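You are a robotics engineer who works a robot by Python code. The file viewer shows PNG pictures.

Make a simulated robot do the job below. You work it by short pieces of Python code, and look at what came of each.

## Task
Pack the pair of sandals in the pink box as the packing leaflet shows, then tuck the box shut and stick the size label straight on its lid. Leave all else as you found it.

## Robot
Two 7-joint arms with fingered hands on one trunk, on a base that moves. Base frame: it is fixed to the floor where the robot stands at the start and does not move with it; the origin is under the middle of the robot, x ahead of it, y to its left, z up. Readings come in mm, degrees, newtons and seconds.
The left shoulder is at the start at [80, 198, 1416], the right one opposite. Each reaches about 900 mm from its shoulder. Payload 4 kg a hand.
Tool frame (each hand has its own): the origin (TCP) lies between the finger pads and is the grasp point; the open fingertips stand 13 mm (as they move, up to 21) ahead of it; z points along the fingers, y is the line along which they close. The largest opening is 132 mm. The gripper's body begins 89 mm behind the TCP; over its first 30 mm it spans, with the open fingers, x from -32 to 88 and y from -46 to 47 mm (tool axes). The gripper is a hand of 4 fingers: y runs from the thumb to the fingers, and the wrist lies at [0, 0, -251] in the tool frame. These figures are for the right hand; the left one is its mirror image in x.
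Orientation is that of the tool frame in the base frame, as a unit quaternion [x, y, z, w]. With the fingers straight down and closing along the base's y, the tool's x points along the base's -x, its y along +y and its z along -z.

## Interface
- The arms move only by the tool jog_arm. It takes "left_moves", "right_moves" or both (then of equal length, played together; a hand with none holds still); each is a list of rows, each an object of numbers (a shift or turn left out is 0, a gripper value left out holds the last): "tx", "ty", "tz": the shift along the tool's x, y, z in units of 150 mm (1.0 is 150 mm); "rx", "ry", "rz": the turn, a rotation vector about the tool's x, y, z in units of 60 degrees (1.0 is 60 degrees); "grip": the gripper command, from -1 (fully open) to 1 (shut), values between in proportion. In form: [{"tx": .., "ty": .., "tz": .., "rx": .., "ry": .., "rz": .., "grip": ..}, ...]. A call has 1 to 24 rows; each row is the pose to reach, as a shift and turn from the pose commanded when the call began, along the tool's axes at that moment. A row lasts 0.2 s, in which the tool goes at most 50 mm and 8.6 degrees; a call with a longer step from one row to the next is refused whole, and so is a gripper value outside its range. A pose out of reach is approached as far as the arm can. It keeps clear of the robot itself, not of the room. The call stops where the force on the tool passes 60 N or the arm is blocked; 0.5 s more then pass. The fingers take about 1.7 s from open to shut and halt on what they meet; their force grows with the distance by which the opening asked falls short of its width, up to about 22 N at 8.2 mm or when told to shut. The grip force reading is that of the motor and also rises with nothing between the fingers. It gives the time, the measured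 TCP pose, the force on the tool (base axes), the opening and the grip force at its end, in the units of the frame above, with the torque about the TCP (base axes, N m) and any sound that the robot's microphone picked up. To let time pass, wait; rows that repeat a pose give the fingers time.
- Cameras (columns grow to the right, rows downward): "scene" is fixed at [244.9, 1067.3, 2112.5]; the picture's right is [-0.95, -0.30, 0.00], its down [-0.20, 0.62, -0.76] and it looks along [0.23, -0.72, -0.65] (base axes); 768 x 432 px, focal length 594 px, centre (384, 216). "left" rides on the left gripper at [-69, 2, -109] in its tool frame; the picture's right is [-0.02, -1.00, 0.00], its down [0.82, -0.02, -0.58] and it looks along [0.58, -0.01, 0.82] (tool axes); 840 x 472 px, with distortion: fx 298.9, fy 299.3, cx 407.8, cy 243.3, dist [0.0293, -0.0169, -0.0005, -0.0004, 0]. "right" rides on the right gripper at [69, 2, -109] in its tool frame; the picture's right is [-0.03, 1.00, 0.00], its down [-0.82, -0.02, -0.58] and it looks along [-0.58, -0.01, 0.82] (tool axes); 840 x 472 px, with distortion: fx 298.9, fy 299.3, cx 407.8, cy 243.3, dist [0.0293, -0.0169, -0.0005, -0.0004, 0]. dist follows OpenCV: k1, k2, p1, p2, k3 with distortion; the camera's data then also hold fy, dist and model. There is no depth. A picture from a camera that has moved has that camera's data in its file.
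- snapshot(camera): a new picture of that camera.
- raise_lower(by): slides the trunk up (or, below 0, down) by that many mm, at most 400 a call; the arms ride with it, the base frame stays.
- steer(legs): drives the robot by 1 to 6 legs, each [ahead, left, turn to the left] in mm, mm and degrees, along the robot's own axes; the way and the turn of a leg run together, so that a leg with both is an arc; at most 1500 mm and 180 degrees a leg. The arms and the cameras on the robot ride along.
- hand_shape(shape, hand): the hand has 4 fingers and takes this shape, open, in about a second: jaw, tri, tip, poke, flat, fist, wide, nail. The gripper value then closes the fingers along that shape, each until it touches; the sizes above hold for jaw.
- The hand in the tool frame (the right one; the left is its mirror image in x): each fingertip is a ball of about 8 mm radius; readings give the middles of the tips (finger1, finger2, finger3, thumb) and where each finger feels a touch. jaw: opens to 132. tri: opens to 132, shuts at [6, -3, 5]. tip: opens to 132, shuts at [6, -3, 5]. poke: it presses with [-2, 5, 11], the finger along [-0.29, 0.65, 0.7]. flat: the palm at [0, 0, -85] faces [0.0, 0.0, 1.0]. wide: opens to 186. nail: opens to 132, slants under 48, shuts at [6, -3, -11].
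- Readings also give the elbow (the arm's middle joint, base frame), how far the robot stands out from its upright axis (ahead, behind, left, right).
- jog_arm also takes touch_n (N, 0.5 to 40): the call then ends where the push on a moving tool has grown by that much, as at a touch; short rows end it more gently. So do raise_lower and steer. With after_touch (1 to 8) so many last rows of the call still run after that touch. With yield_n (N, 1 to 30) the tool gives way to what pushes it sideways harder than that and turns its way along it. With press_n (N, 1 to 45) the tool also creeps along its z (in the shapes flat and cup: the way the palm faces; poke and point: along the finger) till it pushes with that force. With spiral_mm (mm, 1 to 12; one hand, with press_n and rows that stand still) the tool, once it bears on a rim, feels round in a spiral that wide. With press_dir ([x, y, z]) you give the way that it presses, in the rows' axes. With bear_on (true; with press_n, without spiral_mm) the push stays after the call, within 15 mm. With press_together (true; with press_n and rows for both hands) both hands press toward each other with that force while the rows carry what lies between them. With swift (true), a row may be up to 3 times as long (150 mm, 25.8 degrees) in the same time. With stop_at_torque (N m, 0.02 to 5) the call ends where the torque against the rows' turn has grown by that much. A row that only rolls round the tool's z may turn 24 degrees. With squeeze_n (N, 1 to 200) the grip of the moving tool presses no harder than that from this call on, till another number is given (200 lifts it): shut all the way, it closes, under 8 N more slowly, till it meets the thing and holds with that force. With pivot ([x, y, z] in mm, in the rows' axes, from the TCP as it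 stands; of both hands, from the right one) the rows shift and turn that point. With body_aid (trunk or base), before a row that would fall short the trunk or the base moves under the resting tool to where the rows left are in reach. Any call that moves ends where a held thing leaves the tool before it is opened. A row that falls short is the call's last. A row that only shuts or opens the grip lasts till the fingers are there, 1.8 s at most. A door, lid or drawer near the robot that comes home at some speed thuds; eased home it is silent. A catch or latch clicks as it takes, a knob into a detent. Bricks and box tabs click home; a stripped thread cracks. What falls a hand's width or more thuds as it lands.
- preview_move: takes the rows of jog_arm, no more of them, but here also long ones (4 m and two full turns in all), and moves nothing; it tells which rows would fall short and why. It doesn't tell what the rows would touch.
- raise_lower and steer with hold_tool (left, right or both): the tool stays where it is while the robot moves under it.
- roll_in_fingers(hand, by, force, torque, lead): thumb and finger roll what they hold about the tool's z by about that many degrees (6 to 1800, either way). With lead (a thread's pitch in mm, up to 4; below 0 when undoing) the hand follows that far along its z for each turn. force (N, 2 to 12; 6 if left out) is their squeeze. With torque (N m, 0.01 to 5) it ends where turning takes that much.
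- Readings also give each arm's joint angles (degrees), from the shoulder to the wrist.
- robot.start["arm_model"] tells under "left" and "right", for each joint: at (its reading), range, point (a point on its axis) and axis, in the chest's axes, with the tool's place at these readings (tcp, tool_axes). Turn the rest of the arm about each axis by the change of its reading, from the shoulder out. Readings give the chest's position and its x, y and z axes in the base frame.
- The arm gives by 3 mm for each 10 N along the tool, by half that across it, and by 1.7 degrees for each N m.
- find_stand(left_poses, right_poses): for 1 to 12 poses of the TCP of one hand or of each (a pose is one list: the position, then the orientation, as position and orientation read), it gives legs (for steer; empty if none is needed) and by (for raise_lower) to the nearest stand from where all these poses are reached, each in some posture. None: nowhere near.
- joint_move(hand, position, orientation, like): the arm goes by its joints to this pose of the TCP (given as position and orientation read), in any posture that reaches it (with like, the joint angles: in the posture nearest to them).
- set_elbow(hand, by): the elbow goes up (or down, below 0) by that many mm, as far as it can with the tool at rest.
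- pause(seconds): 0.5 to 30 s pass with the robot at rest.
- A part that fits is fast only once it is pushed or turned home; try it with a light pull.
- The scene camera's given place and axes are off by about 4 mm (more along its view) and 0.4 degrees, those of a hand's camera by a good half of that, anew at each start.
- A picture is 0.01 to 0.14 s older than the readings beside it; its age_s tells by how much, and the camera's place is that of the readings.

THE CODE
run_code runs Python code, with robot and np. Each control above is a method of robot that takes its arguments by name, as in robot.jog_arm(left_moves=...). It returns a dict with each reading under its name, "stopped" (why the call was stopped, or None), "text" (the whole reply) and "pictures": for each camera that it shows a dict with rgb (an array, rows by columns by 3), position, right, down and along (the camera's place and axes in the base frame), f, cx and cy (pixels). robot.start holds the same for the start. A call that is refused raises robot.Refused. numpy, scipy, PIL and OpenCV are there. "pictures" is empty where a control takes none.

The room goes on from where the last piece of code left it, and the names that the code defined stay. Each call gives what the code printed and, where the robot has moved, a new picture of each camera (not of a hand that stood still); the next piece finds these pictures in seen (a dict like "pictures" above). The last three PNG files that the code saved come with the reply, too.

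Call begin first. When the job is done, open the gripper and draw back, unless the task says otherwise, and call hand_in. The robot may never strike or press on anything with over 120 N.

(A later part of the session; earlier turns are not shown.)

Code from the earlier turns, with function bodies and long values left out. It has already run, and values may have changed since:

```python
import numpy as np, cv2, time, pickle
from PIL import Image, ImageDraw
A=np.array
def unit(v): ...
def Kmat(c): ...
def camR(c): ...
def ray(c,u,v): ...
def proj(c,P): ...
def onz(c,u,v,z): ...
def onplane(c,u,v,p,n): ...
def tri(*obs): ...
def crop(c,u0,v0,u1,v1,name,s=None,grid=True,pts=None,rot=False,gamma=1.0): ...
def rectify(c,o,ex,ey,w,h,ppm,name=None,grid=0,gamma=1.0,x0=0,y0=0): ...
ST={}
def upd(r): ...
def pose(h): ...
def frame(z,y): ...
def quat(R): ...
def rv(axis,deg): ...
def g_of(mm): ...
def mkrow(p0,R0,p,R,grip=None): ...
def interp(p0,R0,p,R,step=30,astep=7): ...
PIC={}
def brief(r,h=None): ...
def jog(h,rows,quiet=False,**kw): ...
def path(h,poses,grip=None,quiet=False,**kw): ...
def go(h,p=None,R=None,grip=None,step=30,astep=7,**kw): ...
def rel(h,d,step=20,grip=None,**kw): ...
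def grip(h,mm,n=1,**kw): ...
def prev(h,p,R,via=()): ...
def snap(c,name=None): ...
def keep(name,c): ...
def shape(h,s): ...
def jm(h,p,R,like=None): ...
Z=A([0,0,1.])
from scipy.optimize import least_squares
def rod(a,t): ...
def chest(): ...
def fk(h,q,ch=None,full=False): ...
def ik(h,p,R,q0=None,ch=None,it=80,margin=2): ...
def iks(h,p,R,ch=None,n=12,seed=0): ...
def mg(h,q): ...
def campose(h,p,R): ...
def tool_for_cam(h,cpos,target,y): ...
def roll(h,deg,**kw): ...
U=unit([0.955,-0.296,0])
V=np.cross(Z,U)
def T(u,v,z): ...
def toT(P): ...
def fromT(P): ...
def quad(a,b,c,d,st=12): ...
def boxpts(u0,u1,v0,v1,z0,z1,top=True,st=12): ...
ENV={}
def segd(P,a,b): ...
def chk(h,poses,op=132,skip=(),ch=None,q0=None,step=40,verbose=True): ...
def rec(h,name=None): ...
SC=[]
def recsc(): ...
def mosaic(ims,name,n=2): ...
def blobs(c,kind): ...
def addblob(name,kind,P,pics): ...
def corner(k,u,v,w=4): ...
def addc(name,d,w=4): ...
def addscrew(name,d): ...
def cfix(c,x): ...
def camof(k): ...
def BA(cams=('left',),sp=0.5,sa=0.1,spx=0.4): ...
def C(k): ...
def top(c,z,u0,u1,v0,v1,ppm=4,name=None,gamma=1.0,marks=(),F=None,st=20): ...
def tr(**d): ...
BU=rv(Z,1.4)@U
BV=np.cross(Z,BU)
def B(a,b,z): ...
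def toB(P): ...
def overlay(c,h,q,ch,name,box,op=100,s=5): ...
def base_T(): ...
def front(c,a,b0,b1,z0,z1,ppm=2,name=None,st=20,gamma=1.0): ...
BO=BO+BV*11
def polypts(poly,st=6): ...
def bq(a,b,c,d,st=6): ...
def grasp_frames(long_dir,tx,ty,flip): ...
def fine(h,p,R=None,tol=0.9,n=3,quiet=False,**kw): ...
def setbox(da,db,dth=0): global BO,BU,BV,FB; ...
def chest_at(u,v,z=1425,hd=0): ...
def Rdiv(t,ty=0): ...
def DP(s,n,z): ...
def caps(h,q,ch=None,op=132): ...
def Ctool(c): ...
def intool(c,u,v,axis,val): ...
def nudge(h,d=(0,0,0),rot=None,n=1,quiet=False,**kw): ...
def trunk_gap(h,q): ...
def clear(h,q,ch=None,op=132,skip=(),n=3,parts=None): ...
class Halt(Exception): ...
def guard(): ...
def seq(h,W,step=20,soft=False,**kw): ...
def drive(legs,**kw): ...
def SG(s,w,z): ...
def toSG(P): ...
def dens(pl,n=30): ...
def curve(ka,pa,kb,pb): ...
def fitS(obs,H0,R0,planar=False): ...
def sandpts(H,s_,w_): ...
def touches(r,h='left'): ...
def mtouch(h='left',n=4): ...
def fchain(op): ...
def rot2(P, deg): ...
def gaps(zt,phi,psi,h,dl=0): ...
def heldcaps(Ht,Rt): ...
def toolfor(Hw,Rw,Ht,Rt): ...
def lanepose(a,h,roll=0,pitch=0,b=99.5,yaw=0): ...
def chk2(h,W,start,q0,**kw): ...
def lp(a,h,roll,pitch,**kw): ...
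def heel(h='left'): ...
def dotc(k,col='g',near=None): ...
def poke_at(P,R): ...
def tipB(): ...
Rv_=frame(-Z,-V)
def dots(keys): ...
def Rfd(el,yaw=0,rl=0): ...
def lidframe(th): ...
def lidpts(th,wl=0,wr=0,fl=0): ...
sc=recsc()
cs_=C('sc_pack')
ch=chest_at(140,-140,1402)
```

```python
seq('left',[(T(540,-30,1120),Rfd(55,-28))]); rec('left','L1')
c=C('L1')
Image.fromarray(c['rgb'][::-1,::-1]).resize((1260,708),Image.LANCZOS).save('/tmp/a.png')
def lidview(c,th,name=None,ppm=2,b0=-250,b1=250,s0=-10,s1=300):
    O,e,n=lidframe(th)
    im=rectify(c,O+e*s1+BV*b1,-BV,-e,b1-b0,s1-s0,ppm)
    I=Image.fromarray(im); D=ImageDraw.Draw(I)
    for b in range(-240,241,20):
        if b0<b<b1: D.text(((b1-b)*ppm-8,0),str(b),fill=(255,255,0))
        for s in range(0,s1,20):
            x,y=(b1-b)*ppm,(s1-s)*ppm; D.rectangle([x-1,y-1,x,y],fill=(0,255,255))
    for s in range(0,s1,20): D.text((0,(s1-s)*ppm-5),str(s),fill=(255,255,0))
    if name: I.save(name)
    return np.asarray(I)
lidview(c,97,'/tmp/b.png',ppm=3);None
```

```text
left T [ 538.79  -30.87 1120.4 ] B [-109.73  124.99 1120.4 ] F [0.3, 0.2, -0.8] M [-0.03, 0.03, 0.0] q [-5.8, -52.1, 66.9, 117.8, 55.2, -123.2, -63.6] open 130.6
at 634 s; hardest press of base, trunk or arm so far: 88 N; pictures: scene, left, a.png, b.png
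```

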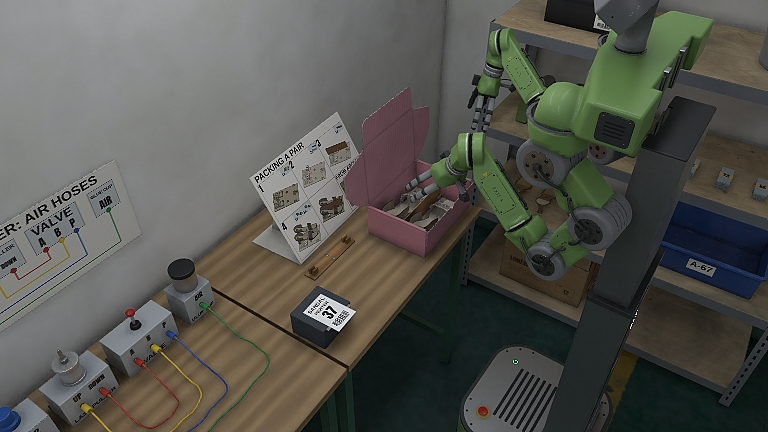

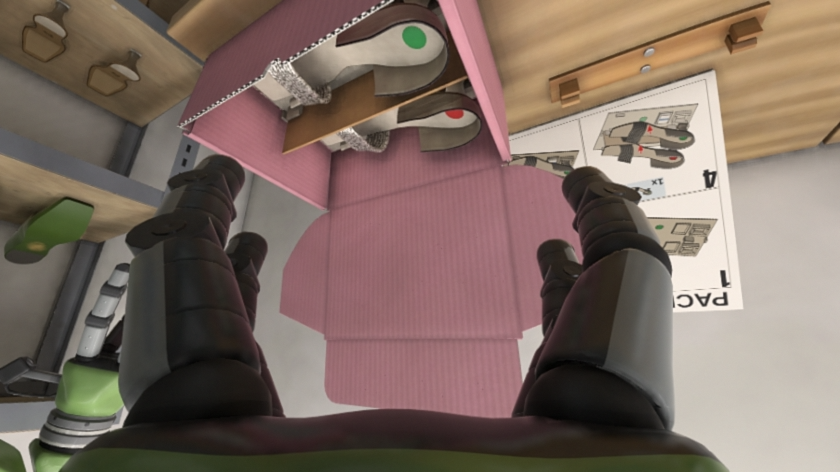

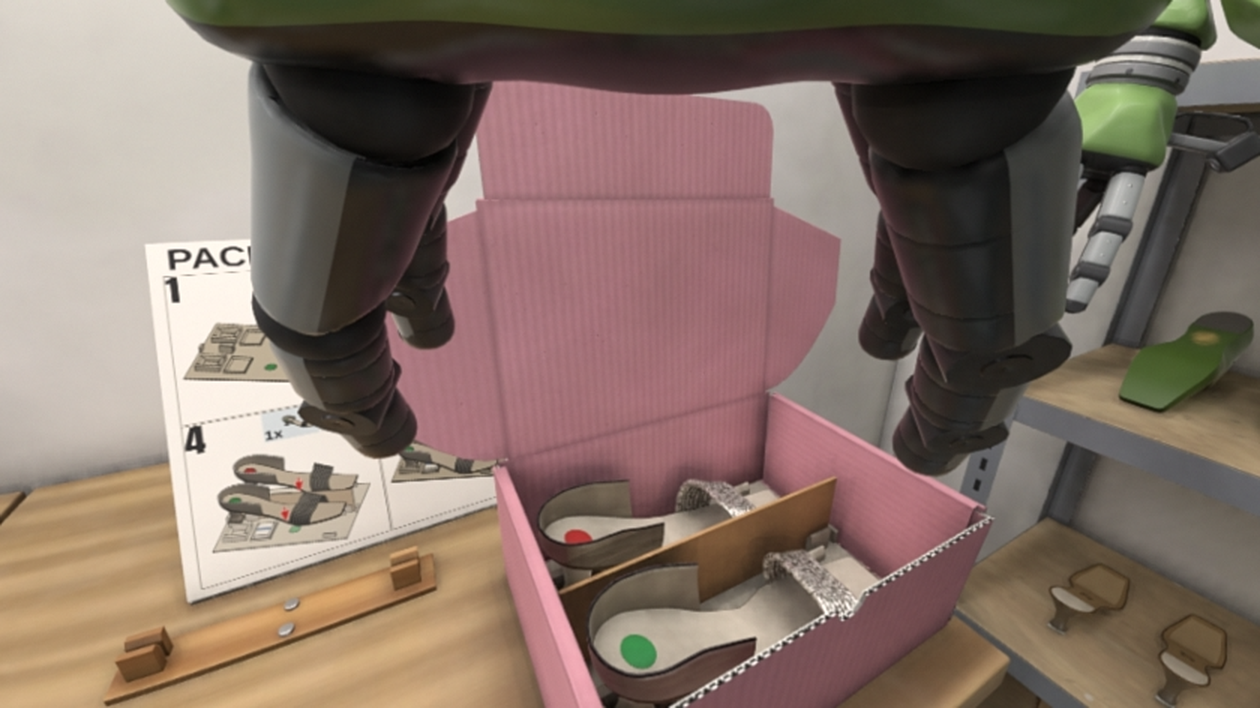

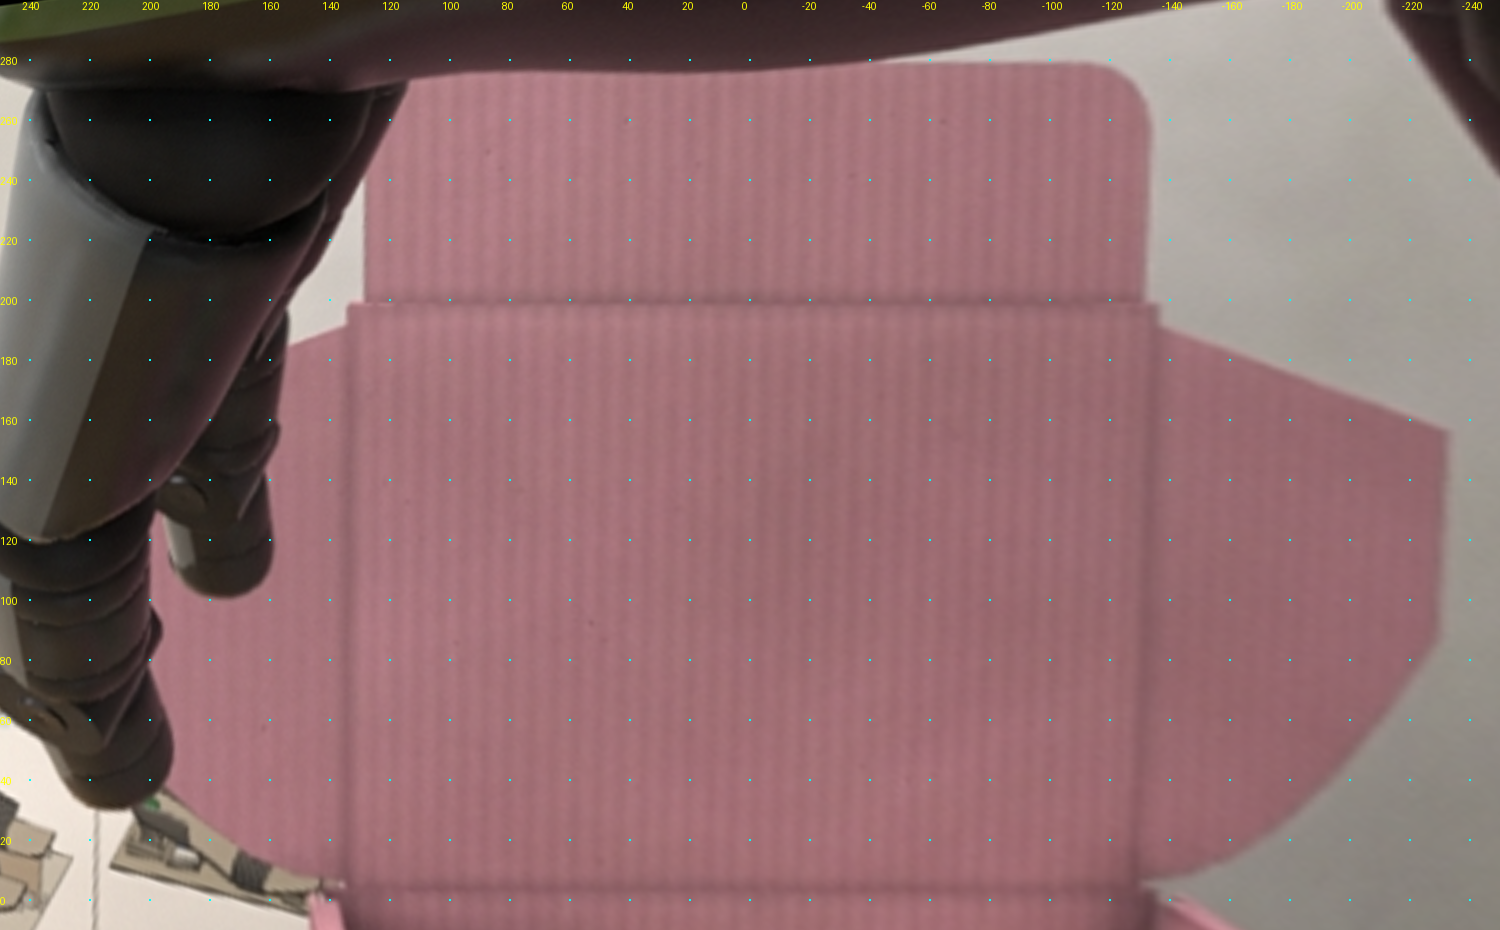

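```python
WOUT=A([(7,0),(10,17),(20,38),(40,62),(86,98),(156,98),(191,0)],float)
def wingdir(th,sg,w):
    O,e,n=lidframe(th); c_,s_=np.cos(np.radians(w)),np.sin(np.radians(w))
    return BV*sg*c_+n*s_, -BV*sg*s_+n*c_
def wingpt(th,sg,w,s,t,off=0):
    O,e,n=lidframe(th); dw,nw=wingdir(th,sg,w); return O+e*s+BV*sg*133+dw*t-nw*off
def flappt(th,fl,b,t,off=0):
    O,e,n=lidframe(th); c_,s_=np.cos(np.radians(fl)),np.sin(np.radians(fl))
    return O+e*200+BV*b+(e*c_+n*s_)*t-(-e*s_+n*c_)*off
def lidpts(th,wl=0,wr=0,fl=0):
    O,e,n=lidframe(th); P=[O+e*s+BV*b for s in np.arange(0,201,8) for b in np.linspace(-133,133,30)]
    for sg,w in((1,wl),(-1,wr)):
        for s in np.arange(8,191,7):
            m=np.interp(s,WOUT[:,0],WOUT[:,1]); P+=[wingpt(th,sg,w,s,t) for t in np.linspace(0,m,int(m/7)+2)]
    P+=[flappt(th,fl,b,t) for t in np.arange(0,79,7.8) for b in np.arange(-130,131,10)]
    return A(P)
def outline(th,wl,wr,fl):
    O,e,n=lidframe(th)
    return [A([O+BV*133,O+e*200+BV*133,O+e*200-BV*133,O-BV*133,O+BV*133]),A([wingpt(th,1,wl,s,t) for s,t in WOUT]),A([wingpt(th,-1,wr,s,t) for s,t in WOUT]),A([flappt(th,fl,b,t) for b,t in[(130,0),(130,65),(117,79),(-117,79),(-130,65),(-130,0)]]),A([B(a,b,959) for a,b in[(103,146),(-103,146),(-103,-146),(103,-146)]])]
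def draw(c,st,box=None,s=3,name=None,flip=False,gamma=1.0):
    H_,W_=c['rgb'].shape[:2]; u0,v0,u1,v1=box or (0,0,W_,H_)
    im=(255*(c['rgb'][v0:v1,u0:u1]/255.)**gamma).astype(np.uint8)
    I=Image.fromarray(im).resize(((u1-u0)*s,(v1-v0)*s),Image.LANCZOS); D=ImageDraw.Draw(I)
    for L_ in outline(*st):
        for a,b in zip(L_[:-1],L_[1:]):
            P=a+(b-a)*np.linspace(0,1,9)[:,None]
            if ((P-A(c['position']))@A(c['along'])<15).any(): continue
            uv=(proj(c,P)-[u0,v0]+0.5)*s
            if np.abs(uv).max()<5000:
                for x,y in uv: D.ellipse([x-1,y-1,x+1,y+1],fill=(0,255,255))
    if name: I.save(name)
    return np.asarray(I)
ENV['lid']=lidpts(97)
def Rside(sg,el=30,yaw=0):
    z=rv(Z,sg*yaw)@(-BV*sg*np.cos(np.radians(el))-Z*np.sin(np.radians(el))); x=rv(Z,sg*yaw)@(BU*sg)
    return frame(z,np.cross(z,x))
TF={'left':A([-18,9,5.]),'right':A([18,-9,5.])}
Rw_=Rside(1,35,15); print(Rw_.T@Z, Rside(-1,35,15).T@Z, Rside(-1,35,15).T@BU)
def push(h,P,R): return P-R@TF[h],R
W=[(T(600,120,1120),Rside(1,55,45)),push('left',B(60,290,1080),Rw_),push('left',wingpt(97,1,0,110,140,25),Rw_),push('left',wingpt(97,1,0,110,72,25),Rw_)]
q_=chk('left',W,op=0)
chk2('left',[push('left',wingpt(97,1,w,110,70,12.5),Rw_) for w in(0,30,60,90,110)],W[-1],q_,op=0,skip=('lid',))
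```

```text
[ 0.    0.82 -0.57] [ 0.    0.82 -0.57] [-0.97  0.15  0.21]
[ 600.  120. 1120.] q [  30.  -42.   93.   70.   86. -135.   -9.] err 0.0 worst [(-10, 'TRUNK', 'j3'), (156, 'box', 'tip'), (161, 'lid', 'tip')] end [(7, 'TRUNK', 'j3'), (145, 'lid', 'tip'), (184, 'box', 'tip')]
[ 719.09  152.2  1075.5 ] q [  34.   18.   54.   23.  106. -136.  -44.] err 0.3 worst [(36, 'TRUNK', 'j3'), (117, 'lid', 'tip'), (181, 'box', 'tip')] end [(63, 'lid', 'tip'), (166, 'disp', 'fin'), (170, 'TRUNK', 'j3')]
[ 798.7   137.14 1061.63] q [  28.   45.   24.   18.   95. -121.  -58.] err 0.2 worst [(40, 'lid', 'tip'), (137, 'leaf', 'tip'), (164, 'box', 'tip')] end [(41, 'lid', 'tip'), (112, 'leaf', 'tip'), (160, 'box', 'tip')]
[ 800.36   69.16 1061.63] q [  22.   32.   36.   24.   94. -117.  -52.] err 0.1 worst [(0, 'lid', 'fin'), (113, 'box', 'tip'), (113, 'leaf', 'tip')] end [(0, 'lid', 'fin'), (113, 'box', 'tip'), (113, 'leaf', 'tip')]
[ 788.01   66.86 1063.15] q [  22.   27.   41.   26.   96. -119.  -50.] err 0.0 worst [(110, 'box', 'tip'), (125, 'leaf', 'tip'), (186, 'div', 'tip')] end [(110, 'box', 'tip'), (125, 'leaf', 'tip'), (186, 'div', 'tip')]
[ 751.69   62.84 1067.62] q [  23.   14.   53.   31.   99. -124.  -44.] err 0.1 worst [(109, 'box', 'tip'), (156, 'TRUNK', 'j3'), (159, 'leaf', 'tip')] end [(109, 'box', 'tip'), (156, 'TRUNK', 'j3'), (159, 'leaf', 'tip')]
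[ 722.25   41.07 1071.3 ] q [  22.    3.   61.   37.  100. -125.  -40.] err 0.0 worst [(103, 'box', 'tip'), (123, 'TRUNK', 'j3'), (148, 'sandGbox', 'tip')] end [(103, 'box', 'tip'), (123, 'TRUNK', 'j3'), (148, 'sandGbox', 'tip')]
[ 707.55    7.38 1073.21] q [  19.   -5.   66.   42.   99. -123.  -38.] err 0.0 worst [(97, 'box', 'tip'), (98, 'TRUNK', 'j3'), (133, 'sandGbox', 'tip')] end [(97, 'box', 'tip'), (98, 'TRUNK', 'j3'), (133, 'sandGbox', 'tip')]
[ 708.1   -17.31 1073.21] q [  16.   -6.   66.   44.   96. -120.  -38.] err 0.0 worst [(91, 'TRUNK', 'j3'), (95, 'box', 'fin'), (129, 'sandGbox', 'fin')] end [(91, 'TRUNK', 'j3'), (95, 'box', 'fin'), (129, 'sandGbox', 'fin')]
at 634 s; hardest press of base, trunk or arm so far: 88 N; pictures: none, as the robot has not moved
```

```python
TF['right']=A([18,9,5.])
W=[(T(630,40,1110),Rfd(60,-28)),(T(690,130,1100),Rside(1,55,35)),push('left',B(60,290,1080),Rw_),push('left',wingpt(97,1,0,110,140,28),Rw_),push('left',wingpt(97,1,0,110,72,28),Rw_)]
q_=chk('left',W,op=0)
```

```text
[ 630.   40. 1110.] q [   8.  -33.   74.   89.   65. -131.  -69.] err 0.0 worst [(32, 'TRUNK', 'j3'), (108, 'lid', 'tip'), (137, 'box', 'tip')] end [(32, 'TRUNK', 'j3'), (108, 'lid', 'tip'), (137, 'box', 'tip')]
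[ 690.  130. 1100.] q [  26.  -12.   83.   43.   82. -130.  -21.] err 0.0 worst [(29, 'TRUNK', 'j3'), (98, 'lid', 'tip'), (140, 'box', 'tip')] end [(67, 'lid', 'tip'), (82, 'TRUNK', 'j3'), (176, 'box', 'tip')]
[ 719.09  152.2  1075.5 ] q [  34.   18.   56.   20.  105. -135.  -46.] err 0.2 worst [(62, 'lid', 'tip'), (135, 'TRUNK', 'j3'), (177, 'box', 'tip')] end [(63, 'lid', 'tip'), (166, 'disp', 'fin'), (170, 'TRUNK', 'j3')]
[ 801.68  137.22 1061.26] q [  28.   47.   23.   15.   94. -119.  -60.] err 0.1 worst [(40, 'lid', 'tip'), (135, 'leaf', 'tip'), (164, 'box', 'tip')] end [(42, 'lid', 'tip'), (109, 'leaf', 'tip'), (161, 'box', 'tip')]
[ 803.34   69.24 1061.26] q [  22.   33.   37.   21.   94. -116.  -54.] err 0.1 worst [(3, 'lid', 'fin'), (110, 'leaf', 'tip'), (113, 'box', 'tip')] end [(3, 'lid', 'fin'), (110, 'leaf', 'tip'), (113, 'box', 'tip')]
at 634 s; hardest press of base, trunk or arm so far: 88 N; pictures: none, as the robot has not moved
```

```python
W[-2]=push('left',wingpt(97,1,0,110,140,34),Rw_); W[-1]=push('left',wingpt(97,1,0,110,72,34),Rw_)
seq('left',W[:1]); jog('left',[{'grip':g_of(3)}],quiet=True)
seq('left',W[1:-1],step=25)
seq('left',W[-1:],step=12,touch_n=2,soft=True)
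c=rec('left','w0'); sc=recsc()
draw(C('w0'),(97,0,0,0),s=1,name='/tmp/a.png')
draw(C(SC[-1]),(97,0,0,0),box=(300,70,480,270),s=5,name='/tmp/b.png');None
```

```text
left T [ 631.81   40.57 1108.8 ] B [ -14.99  194.13 1108.8 ] F [-0.3, 0.2, -0.7] M [0.0, 0.0, -0.03] q [8.3, -33.1, 74.8, 88.3, 65.9, -131.7, -69.0] open 130.6
left T [ 807.12  136.68 1059.6 ] B [ 162.61  285.93 1059.6 ] F [-0.4, -0.4, 0.3] M [-0.02, -0.02, 0.01] q [28.0, 47.2, 23.2, 15.2, 94.2, -118.7, -59.9] open 2.7
left T [ 808.46   70.19 1061.3 ] B [ 162.33  219.43 1061.3 ] F [0.0, 0.6, -0.4] M [-0.01, -0.05, 0.01] q [21.9, 33.2, 36.8, 21.0, 93.7, -116.0, -53.4] open 2.7
at 651 s; hardest press of base, trunk or arm so far: 88 N; pictures: scene, left, a.png, b.png
```

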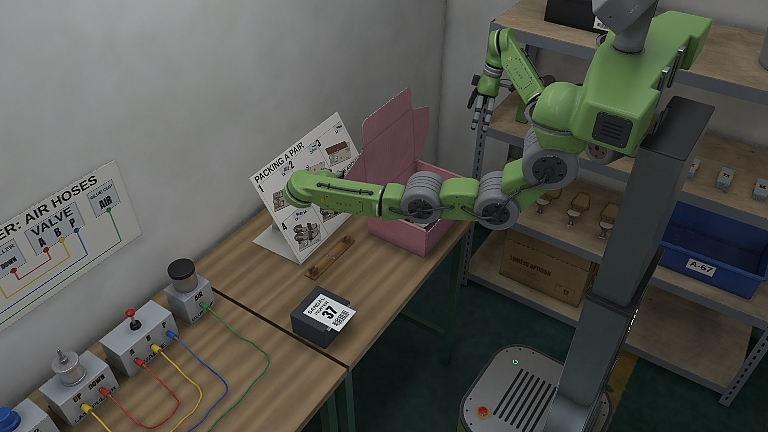

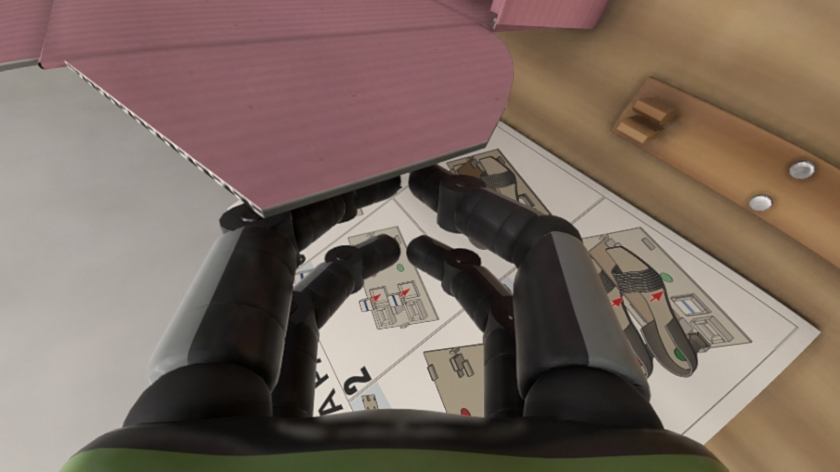

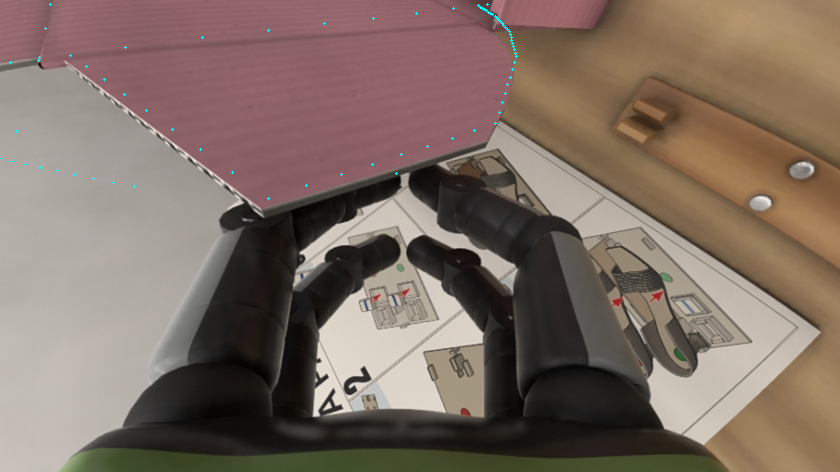

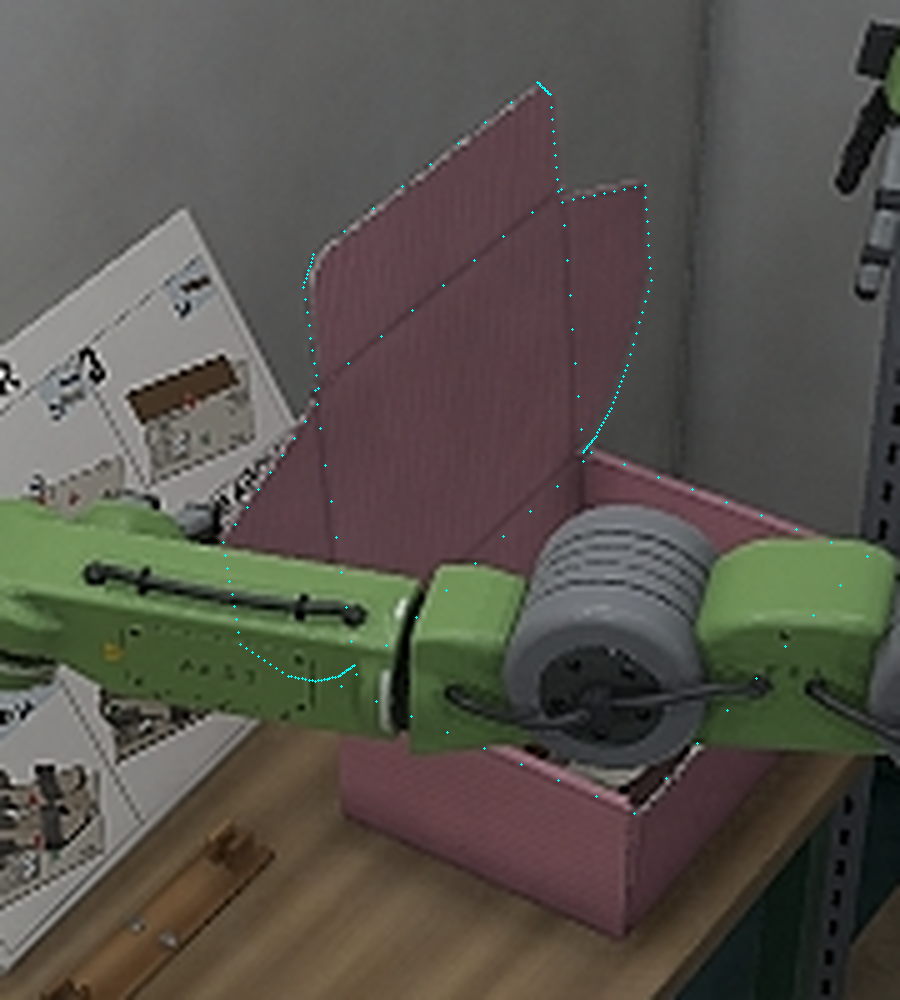

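```python
for w in (0,12,25):
    r=go('left',*push('left',wingpt(97,1,w,110,70,14),Rw_),step=6,touch_n=4,quiet=True)
    r=upd(robot.pause(seconds=0.5)); print(w,toB(pose('left')[0]),r['left_mean force'],r.get('left_touch'))
c=rec('left','w1'); sc=recsc()
draw(C('w1'),(97,25,0,0),s=1,name='/tmp/a.png')
draw(C(SC[-1]),(97,25,0,0),box=(300,70,480,270),s=5,name='/tmp/b.png');None
```

```text
0 [ 143.33  215.71 1063.5 ] [0.03, 0.08, 0.25] None
12 [ 129.57  218.05 1063.8 ] [0.68, -0.19, -0.04] [None, None, None, [-25.9, -19.7, -12.3]]
25 [ 111.09  216.87 1066.2 ] [1.09, 0.66, -0.26] [None, None, None, [-25.2, -20.1, -13.8]]
at 657 s; hardest press of base, trunk or arm so far: 88 N; pictures: scene, left, a.png, b.png
```

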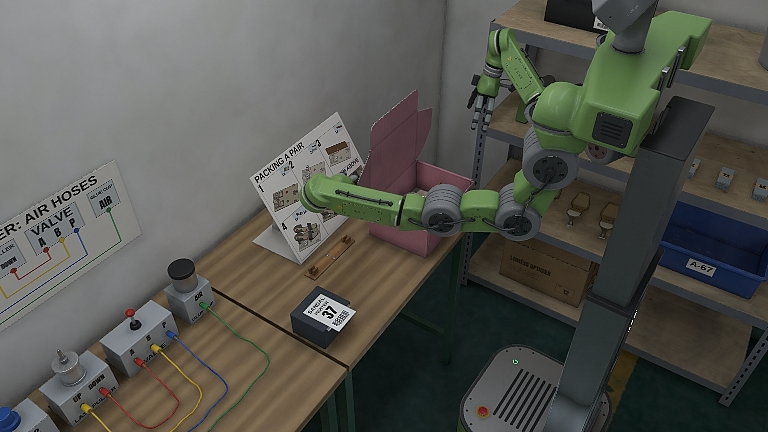

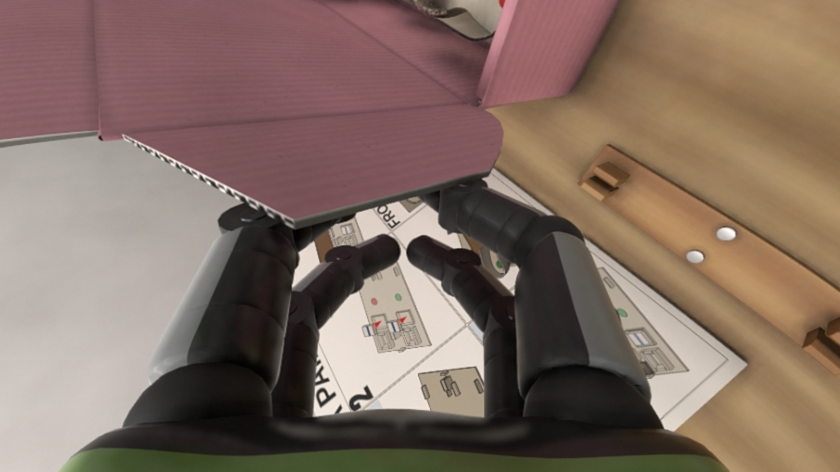

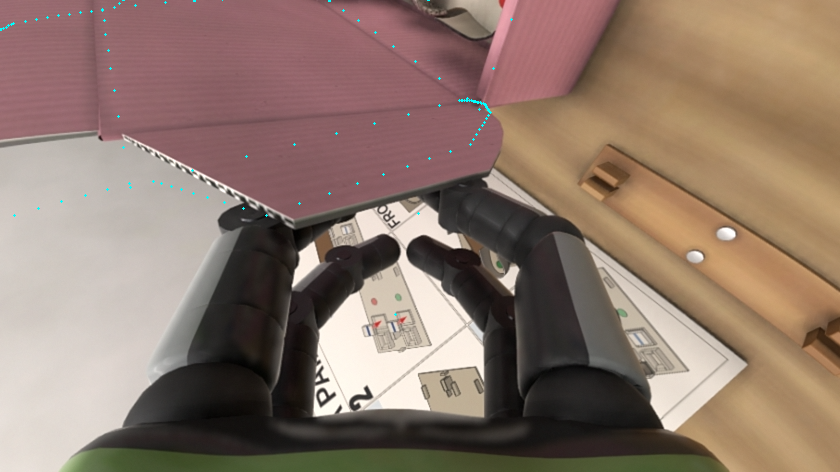

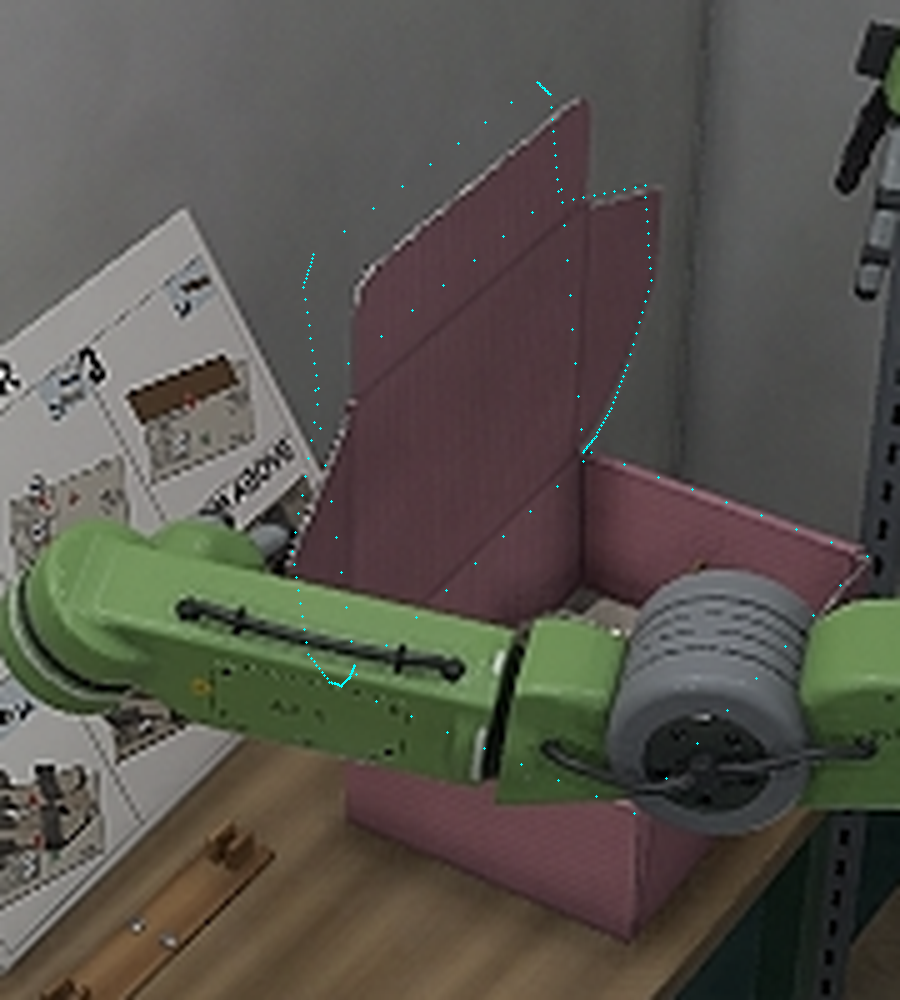

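```python
r=go('left',*push('left',wingpt(97,1,0,110,72,30),Rw_),step=8,quiet=True)
r=go('left',*push('left',wingpt(97,1,0,110,140,30),Rw_),step=15,quiet=True)
seq('left',[push('left',B(40,300,1090),Rw_)])
c=rec('left','w2'); sc=recsc()
draw(C('w2'),(97,0,0,0),s=1,name='/tmp/a.png')
draw(C(SC[-1]),(97,0,0,0),box=(300,70,480,270),s=5,name='/tmp/b.png');None
```

```text
left T [ 698.89  159.56 1086.  ] B [  54.98  311.45 1086.  ] F [-1.0, -0.5, -0.6] M [0.0, -0.01, 0.01] q [35.8, 12.9, 63.9, 19.7, 109.2, -140.3, -41.6] open 3.7
at 662 s; hardest press of base, trunk or arm so far: 88 N; pictures: scene, left, a.png, b.png
```

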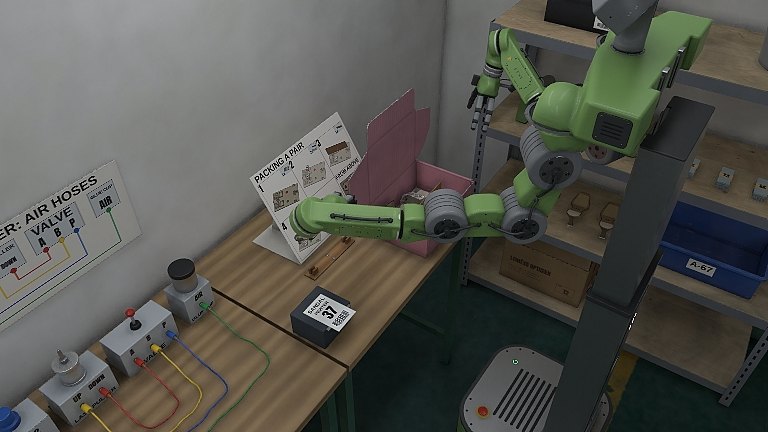

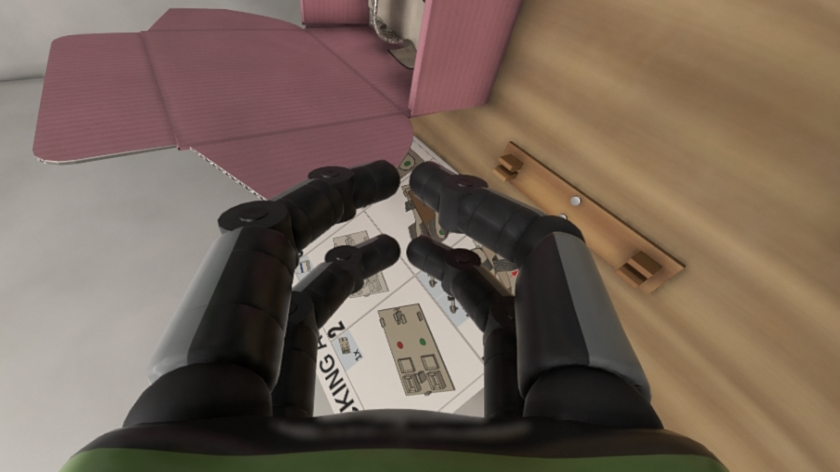

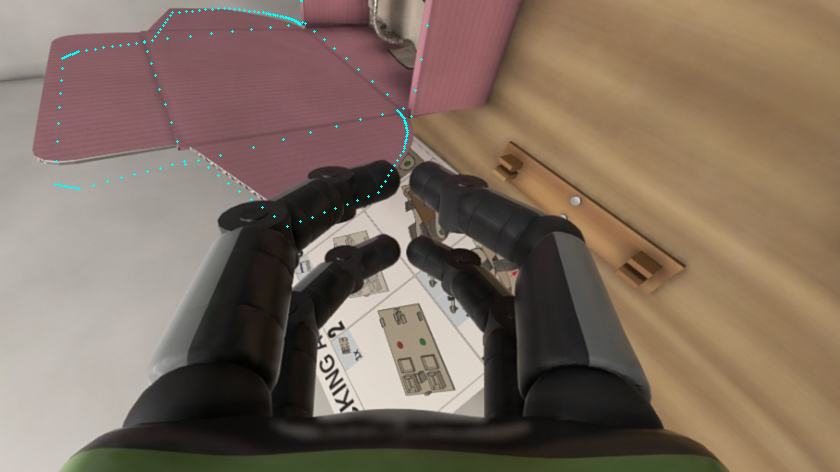

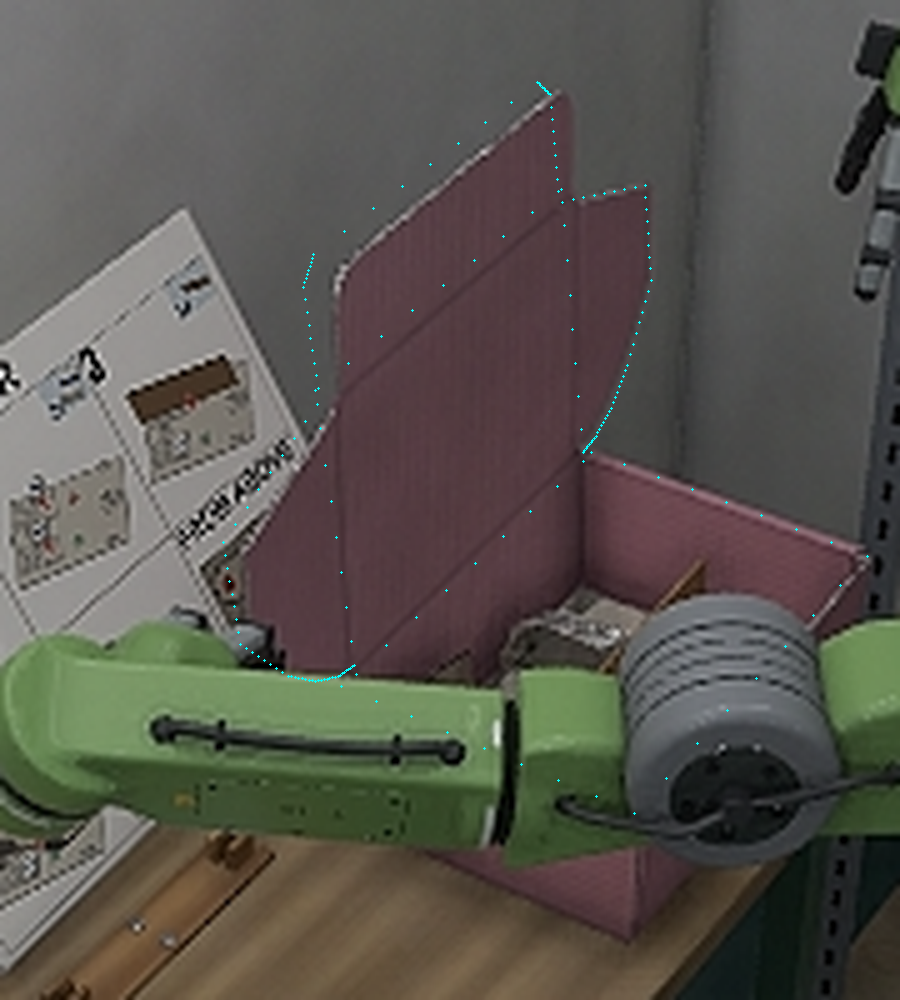

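```python
PIC['sc_w2']=SC[-1]
crop(C('w2'),20,0,540,220,'/tmp/a.png',s=3)
crop(C('sc_w2'),335,80,485,270,'/tmp/b.png',s=6)
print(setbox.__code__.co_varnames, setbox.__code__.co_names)
```

```text
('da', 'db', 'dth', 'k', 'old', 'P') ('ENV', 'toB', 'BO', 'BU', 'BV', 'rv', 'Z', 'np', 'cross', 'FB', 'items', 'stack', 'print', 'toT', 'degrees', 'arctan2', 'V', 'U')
at 662 s; hardest press of base, trunk or arm so far: 88 N; pictures: a.png, b.png
```

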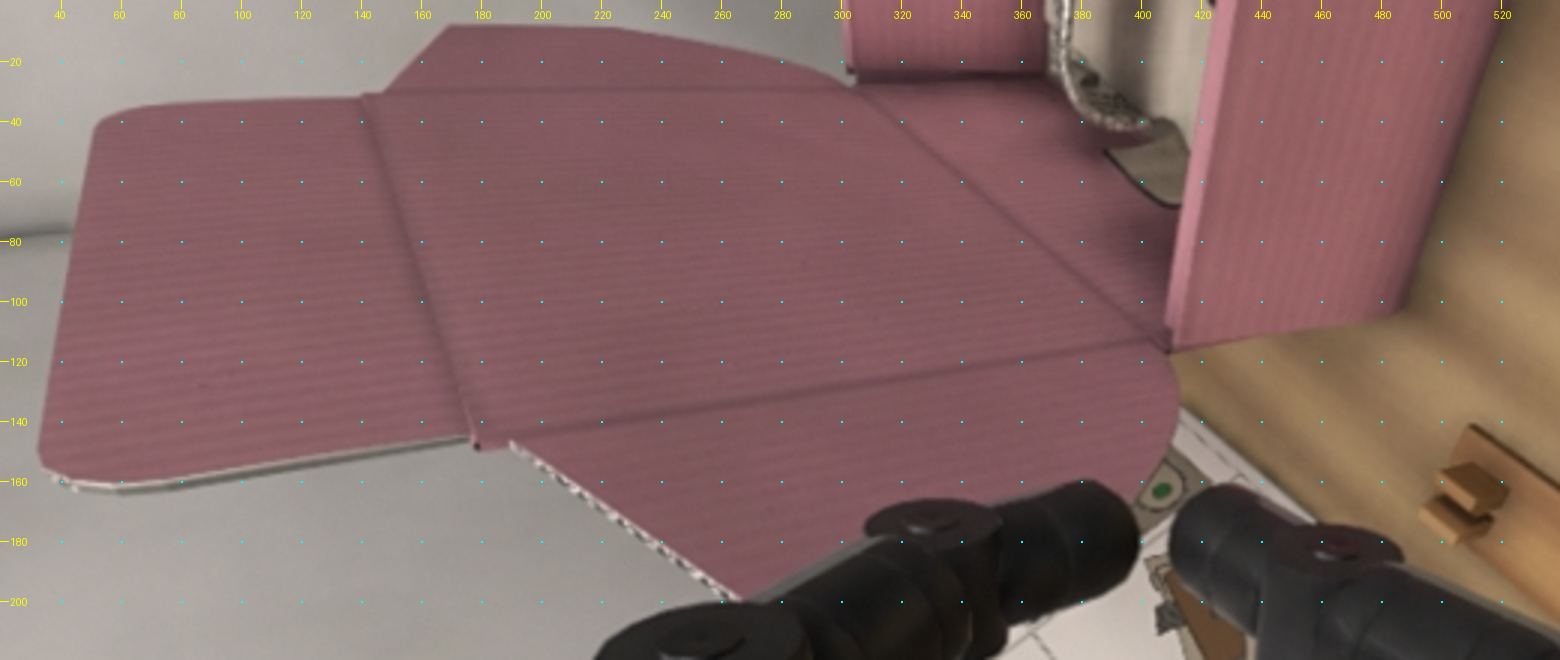

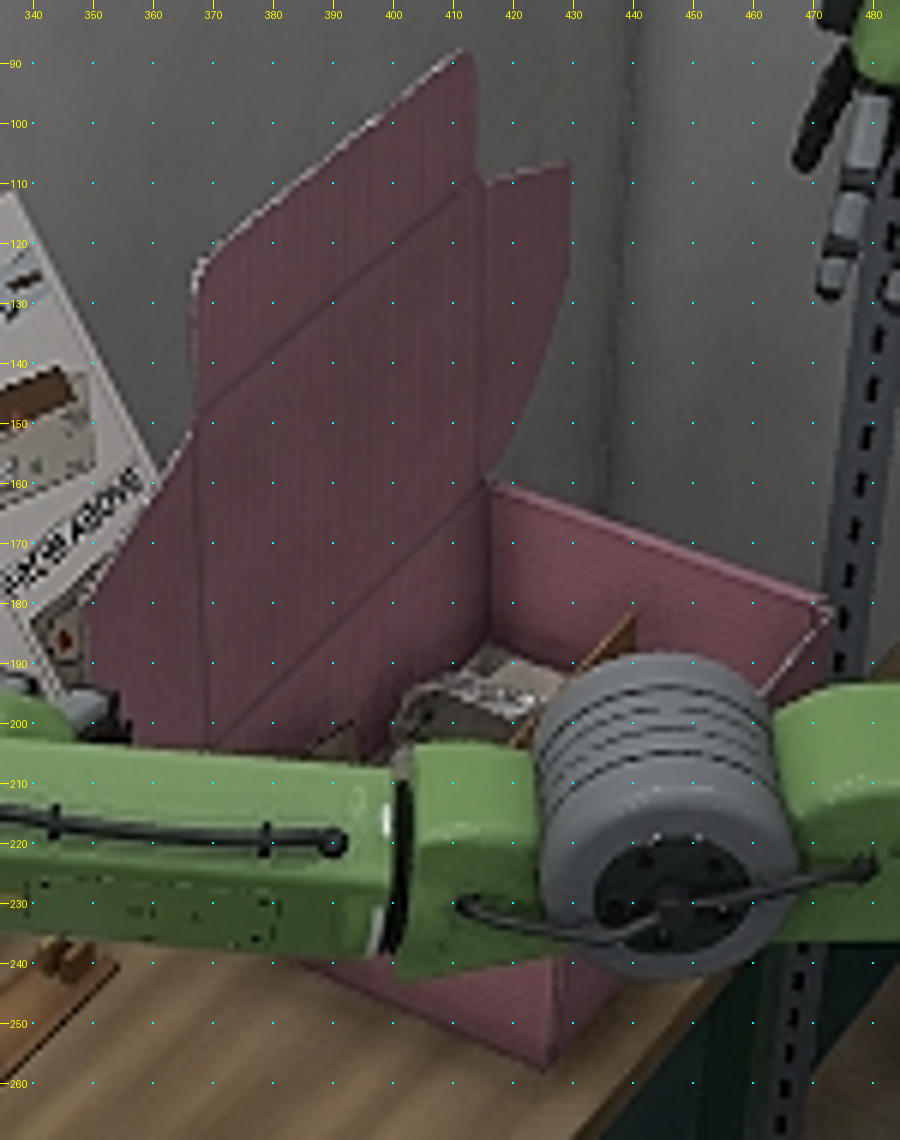

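```python
LS=dict(th=97.,wl=0.,wr=0.,fl=0.)
def boxpt(n,st):
    th,wl,wr,fl=st['th'],st['wl'],st['wr'],st['fl']; O,e,nn=lidframe(th)
    if isinstance(n,tuple):
        if n[0]=='B': return B(*n[1:])
        if n[0]=='f': return flappt(th,fl,n[1],n[2])
        if n[0]=='l': return O+e*n[1]+BV*n[2]
        if n[0]=='wl': return wingpt(th,1,wl,n[1],n[2])
        if n[0]=='wr': return wingpt(th,-1,wr,n[1],n[2])
    d={'lidL':('l',199,134),'lidR':('l',199,-134),'wL1':('wl',156,98),'wL2':('wl',86,98),'wR1':('wr',156,98),'wR2':('wr',86,98),'wL0':('wl',191,2),'wR0':('wr',191,2),
       'BLt':('B',103,143,960),'BLb':('B',103,143,850),'FLt':('B',-103,143,960),'FLb':('B',-103,143,850),'FRt':('B',-103,-143,960),'FRb':('B',-103,-143,850),'BRt':('B',103,-143,960),'BRb':('B',103,-143,850)}
    return boxpt(d[n],st)
def fitbox(obs,free=('da','db','dth','th'),apply=False,wt=None):
    def mk(x):
        v=dict(da=0,db=0,dth=0,**LS); v.update({k:v[k]+xi for k,xi in zip(free,x)}); return v
    def res(x):
        v=mk(x); out=[]
        for c,n,u,vv in obs:
            P=boxpt(n,v); P=BO+rv(Z,v['dth'])@(P-BO)+BU*v['da']+BV*v['db']
            out.append(proj(c,P)[0]-A([u,vv]))
        return np.concatenate(out)
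    s=least_squares(res,np.zeros(len(free))+1e-2); v=mk(s.x)
    print({k:round(float(x),1) for k,x in v.items()},'res',s.fun.reshape(-1,2).round(1).tolist())
    if apply:
        setbox(v['da'],v['db'],v['dth']); LS.update({k:v[k] for k in LS}); ENV['lid']=lidpts(*LS.values())
    return v
c=C('w2'); s_=C('sc_w2')
obs=[(c,'lidL',178,149),(c,'lidR',140,31),(c,'wR1',169,7.7),(c,'BLt',409.5,117),(c,'BLb',486,105),(c,'BRt',301.5,24),(s_,'FLb',425,258),(s_,'FRt',473,180),(s_,'wR1',429.5,106.3),(s_,'wL1',348.5,179),(s_,'BRt',416,159)]
fitbox(obs,('da','db','dth','th','wl','wr'),apply=True);None
```

```text
{'da': 1.2, 'db': 1.0, 'dth': 0.6, 'th': 93.0, 'wl': 2.1, 'wr': -0.7, 'fl': 0.0} res [[0.4, 0.4], [-0.7, -0.5], [0.7, -0.1], [-0.2, -1.5], [-1.5, 0.3], [1.4, 1.0], [0.3, 0.4], [-1.1, 0.6], [0.3, 0.9], [-0.3, 0.9], [0.3, 1.1]]
box at [ 652.7  -152.15    0.  ] 1.977506503881763
at 662 s; hardest press of base, trunk or arm so far: 88 N; pictures: none, as the robot has not moved
```

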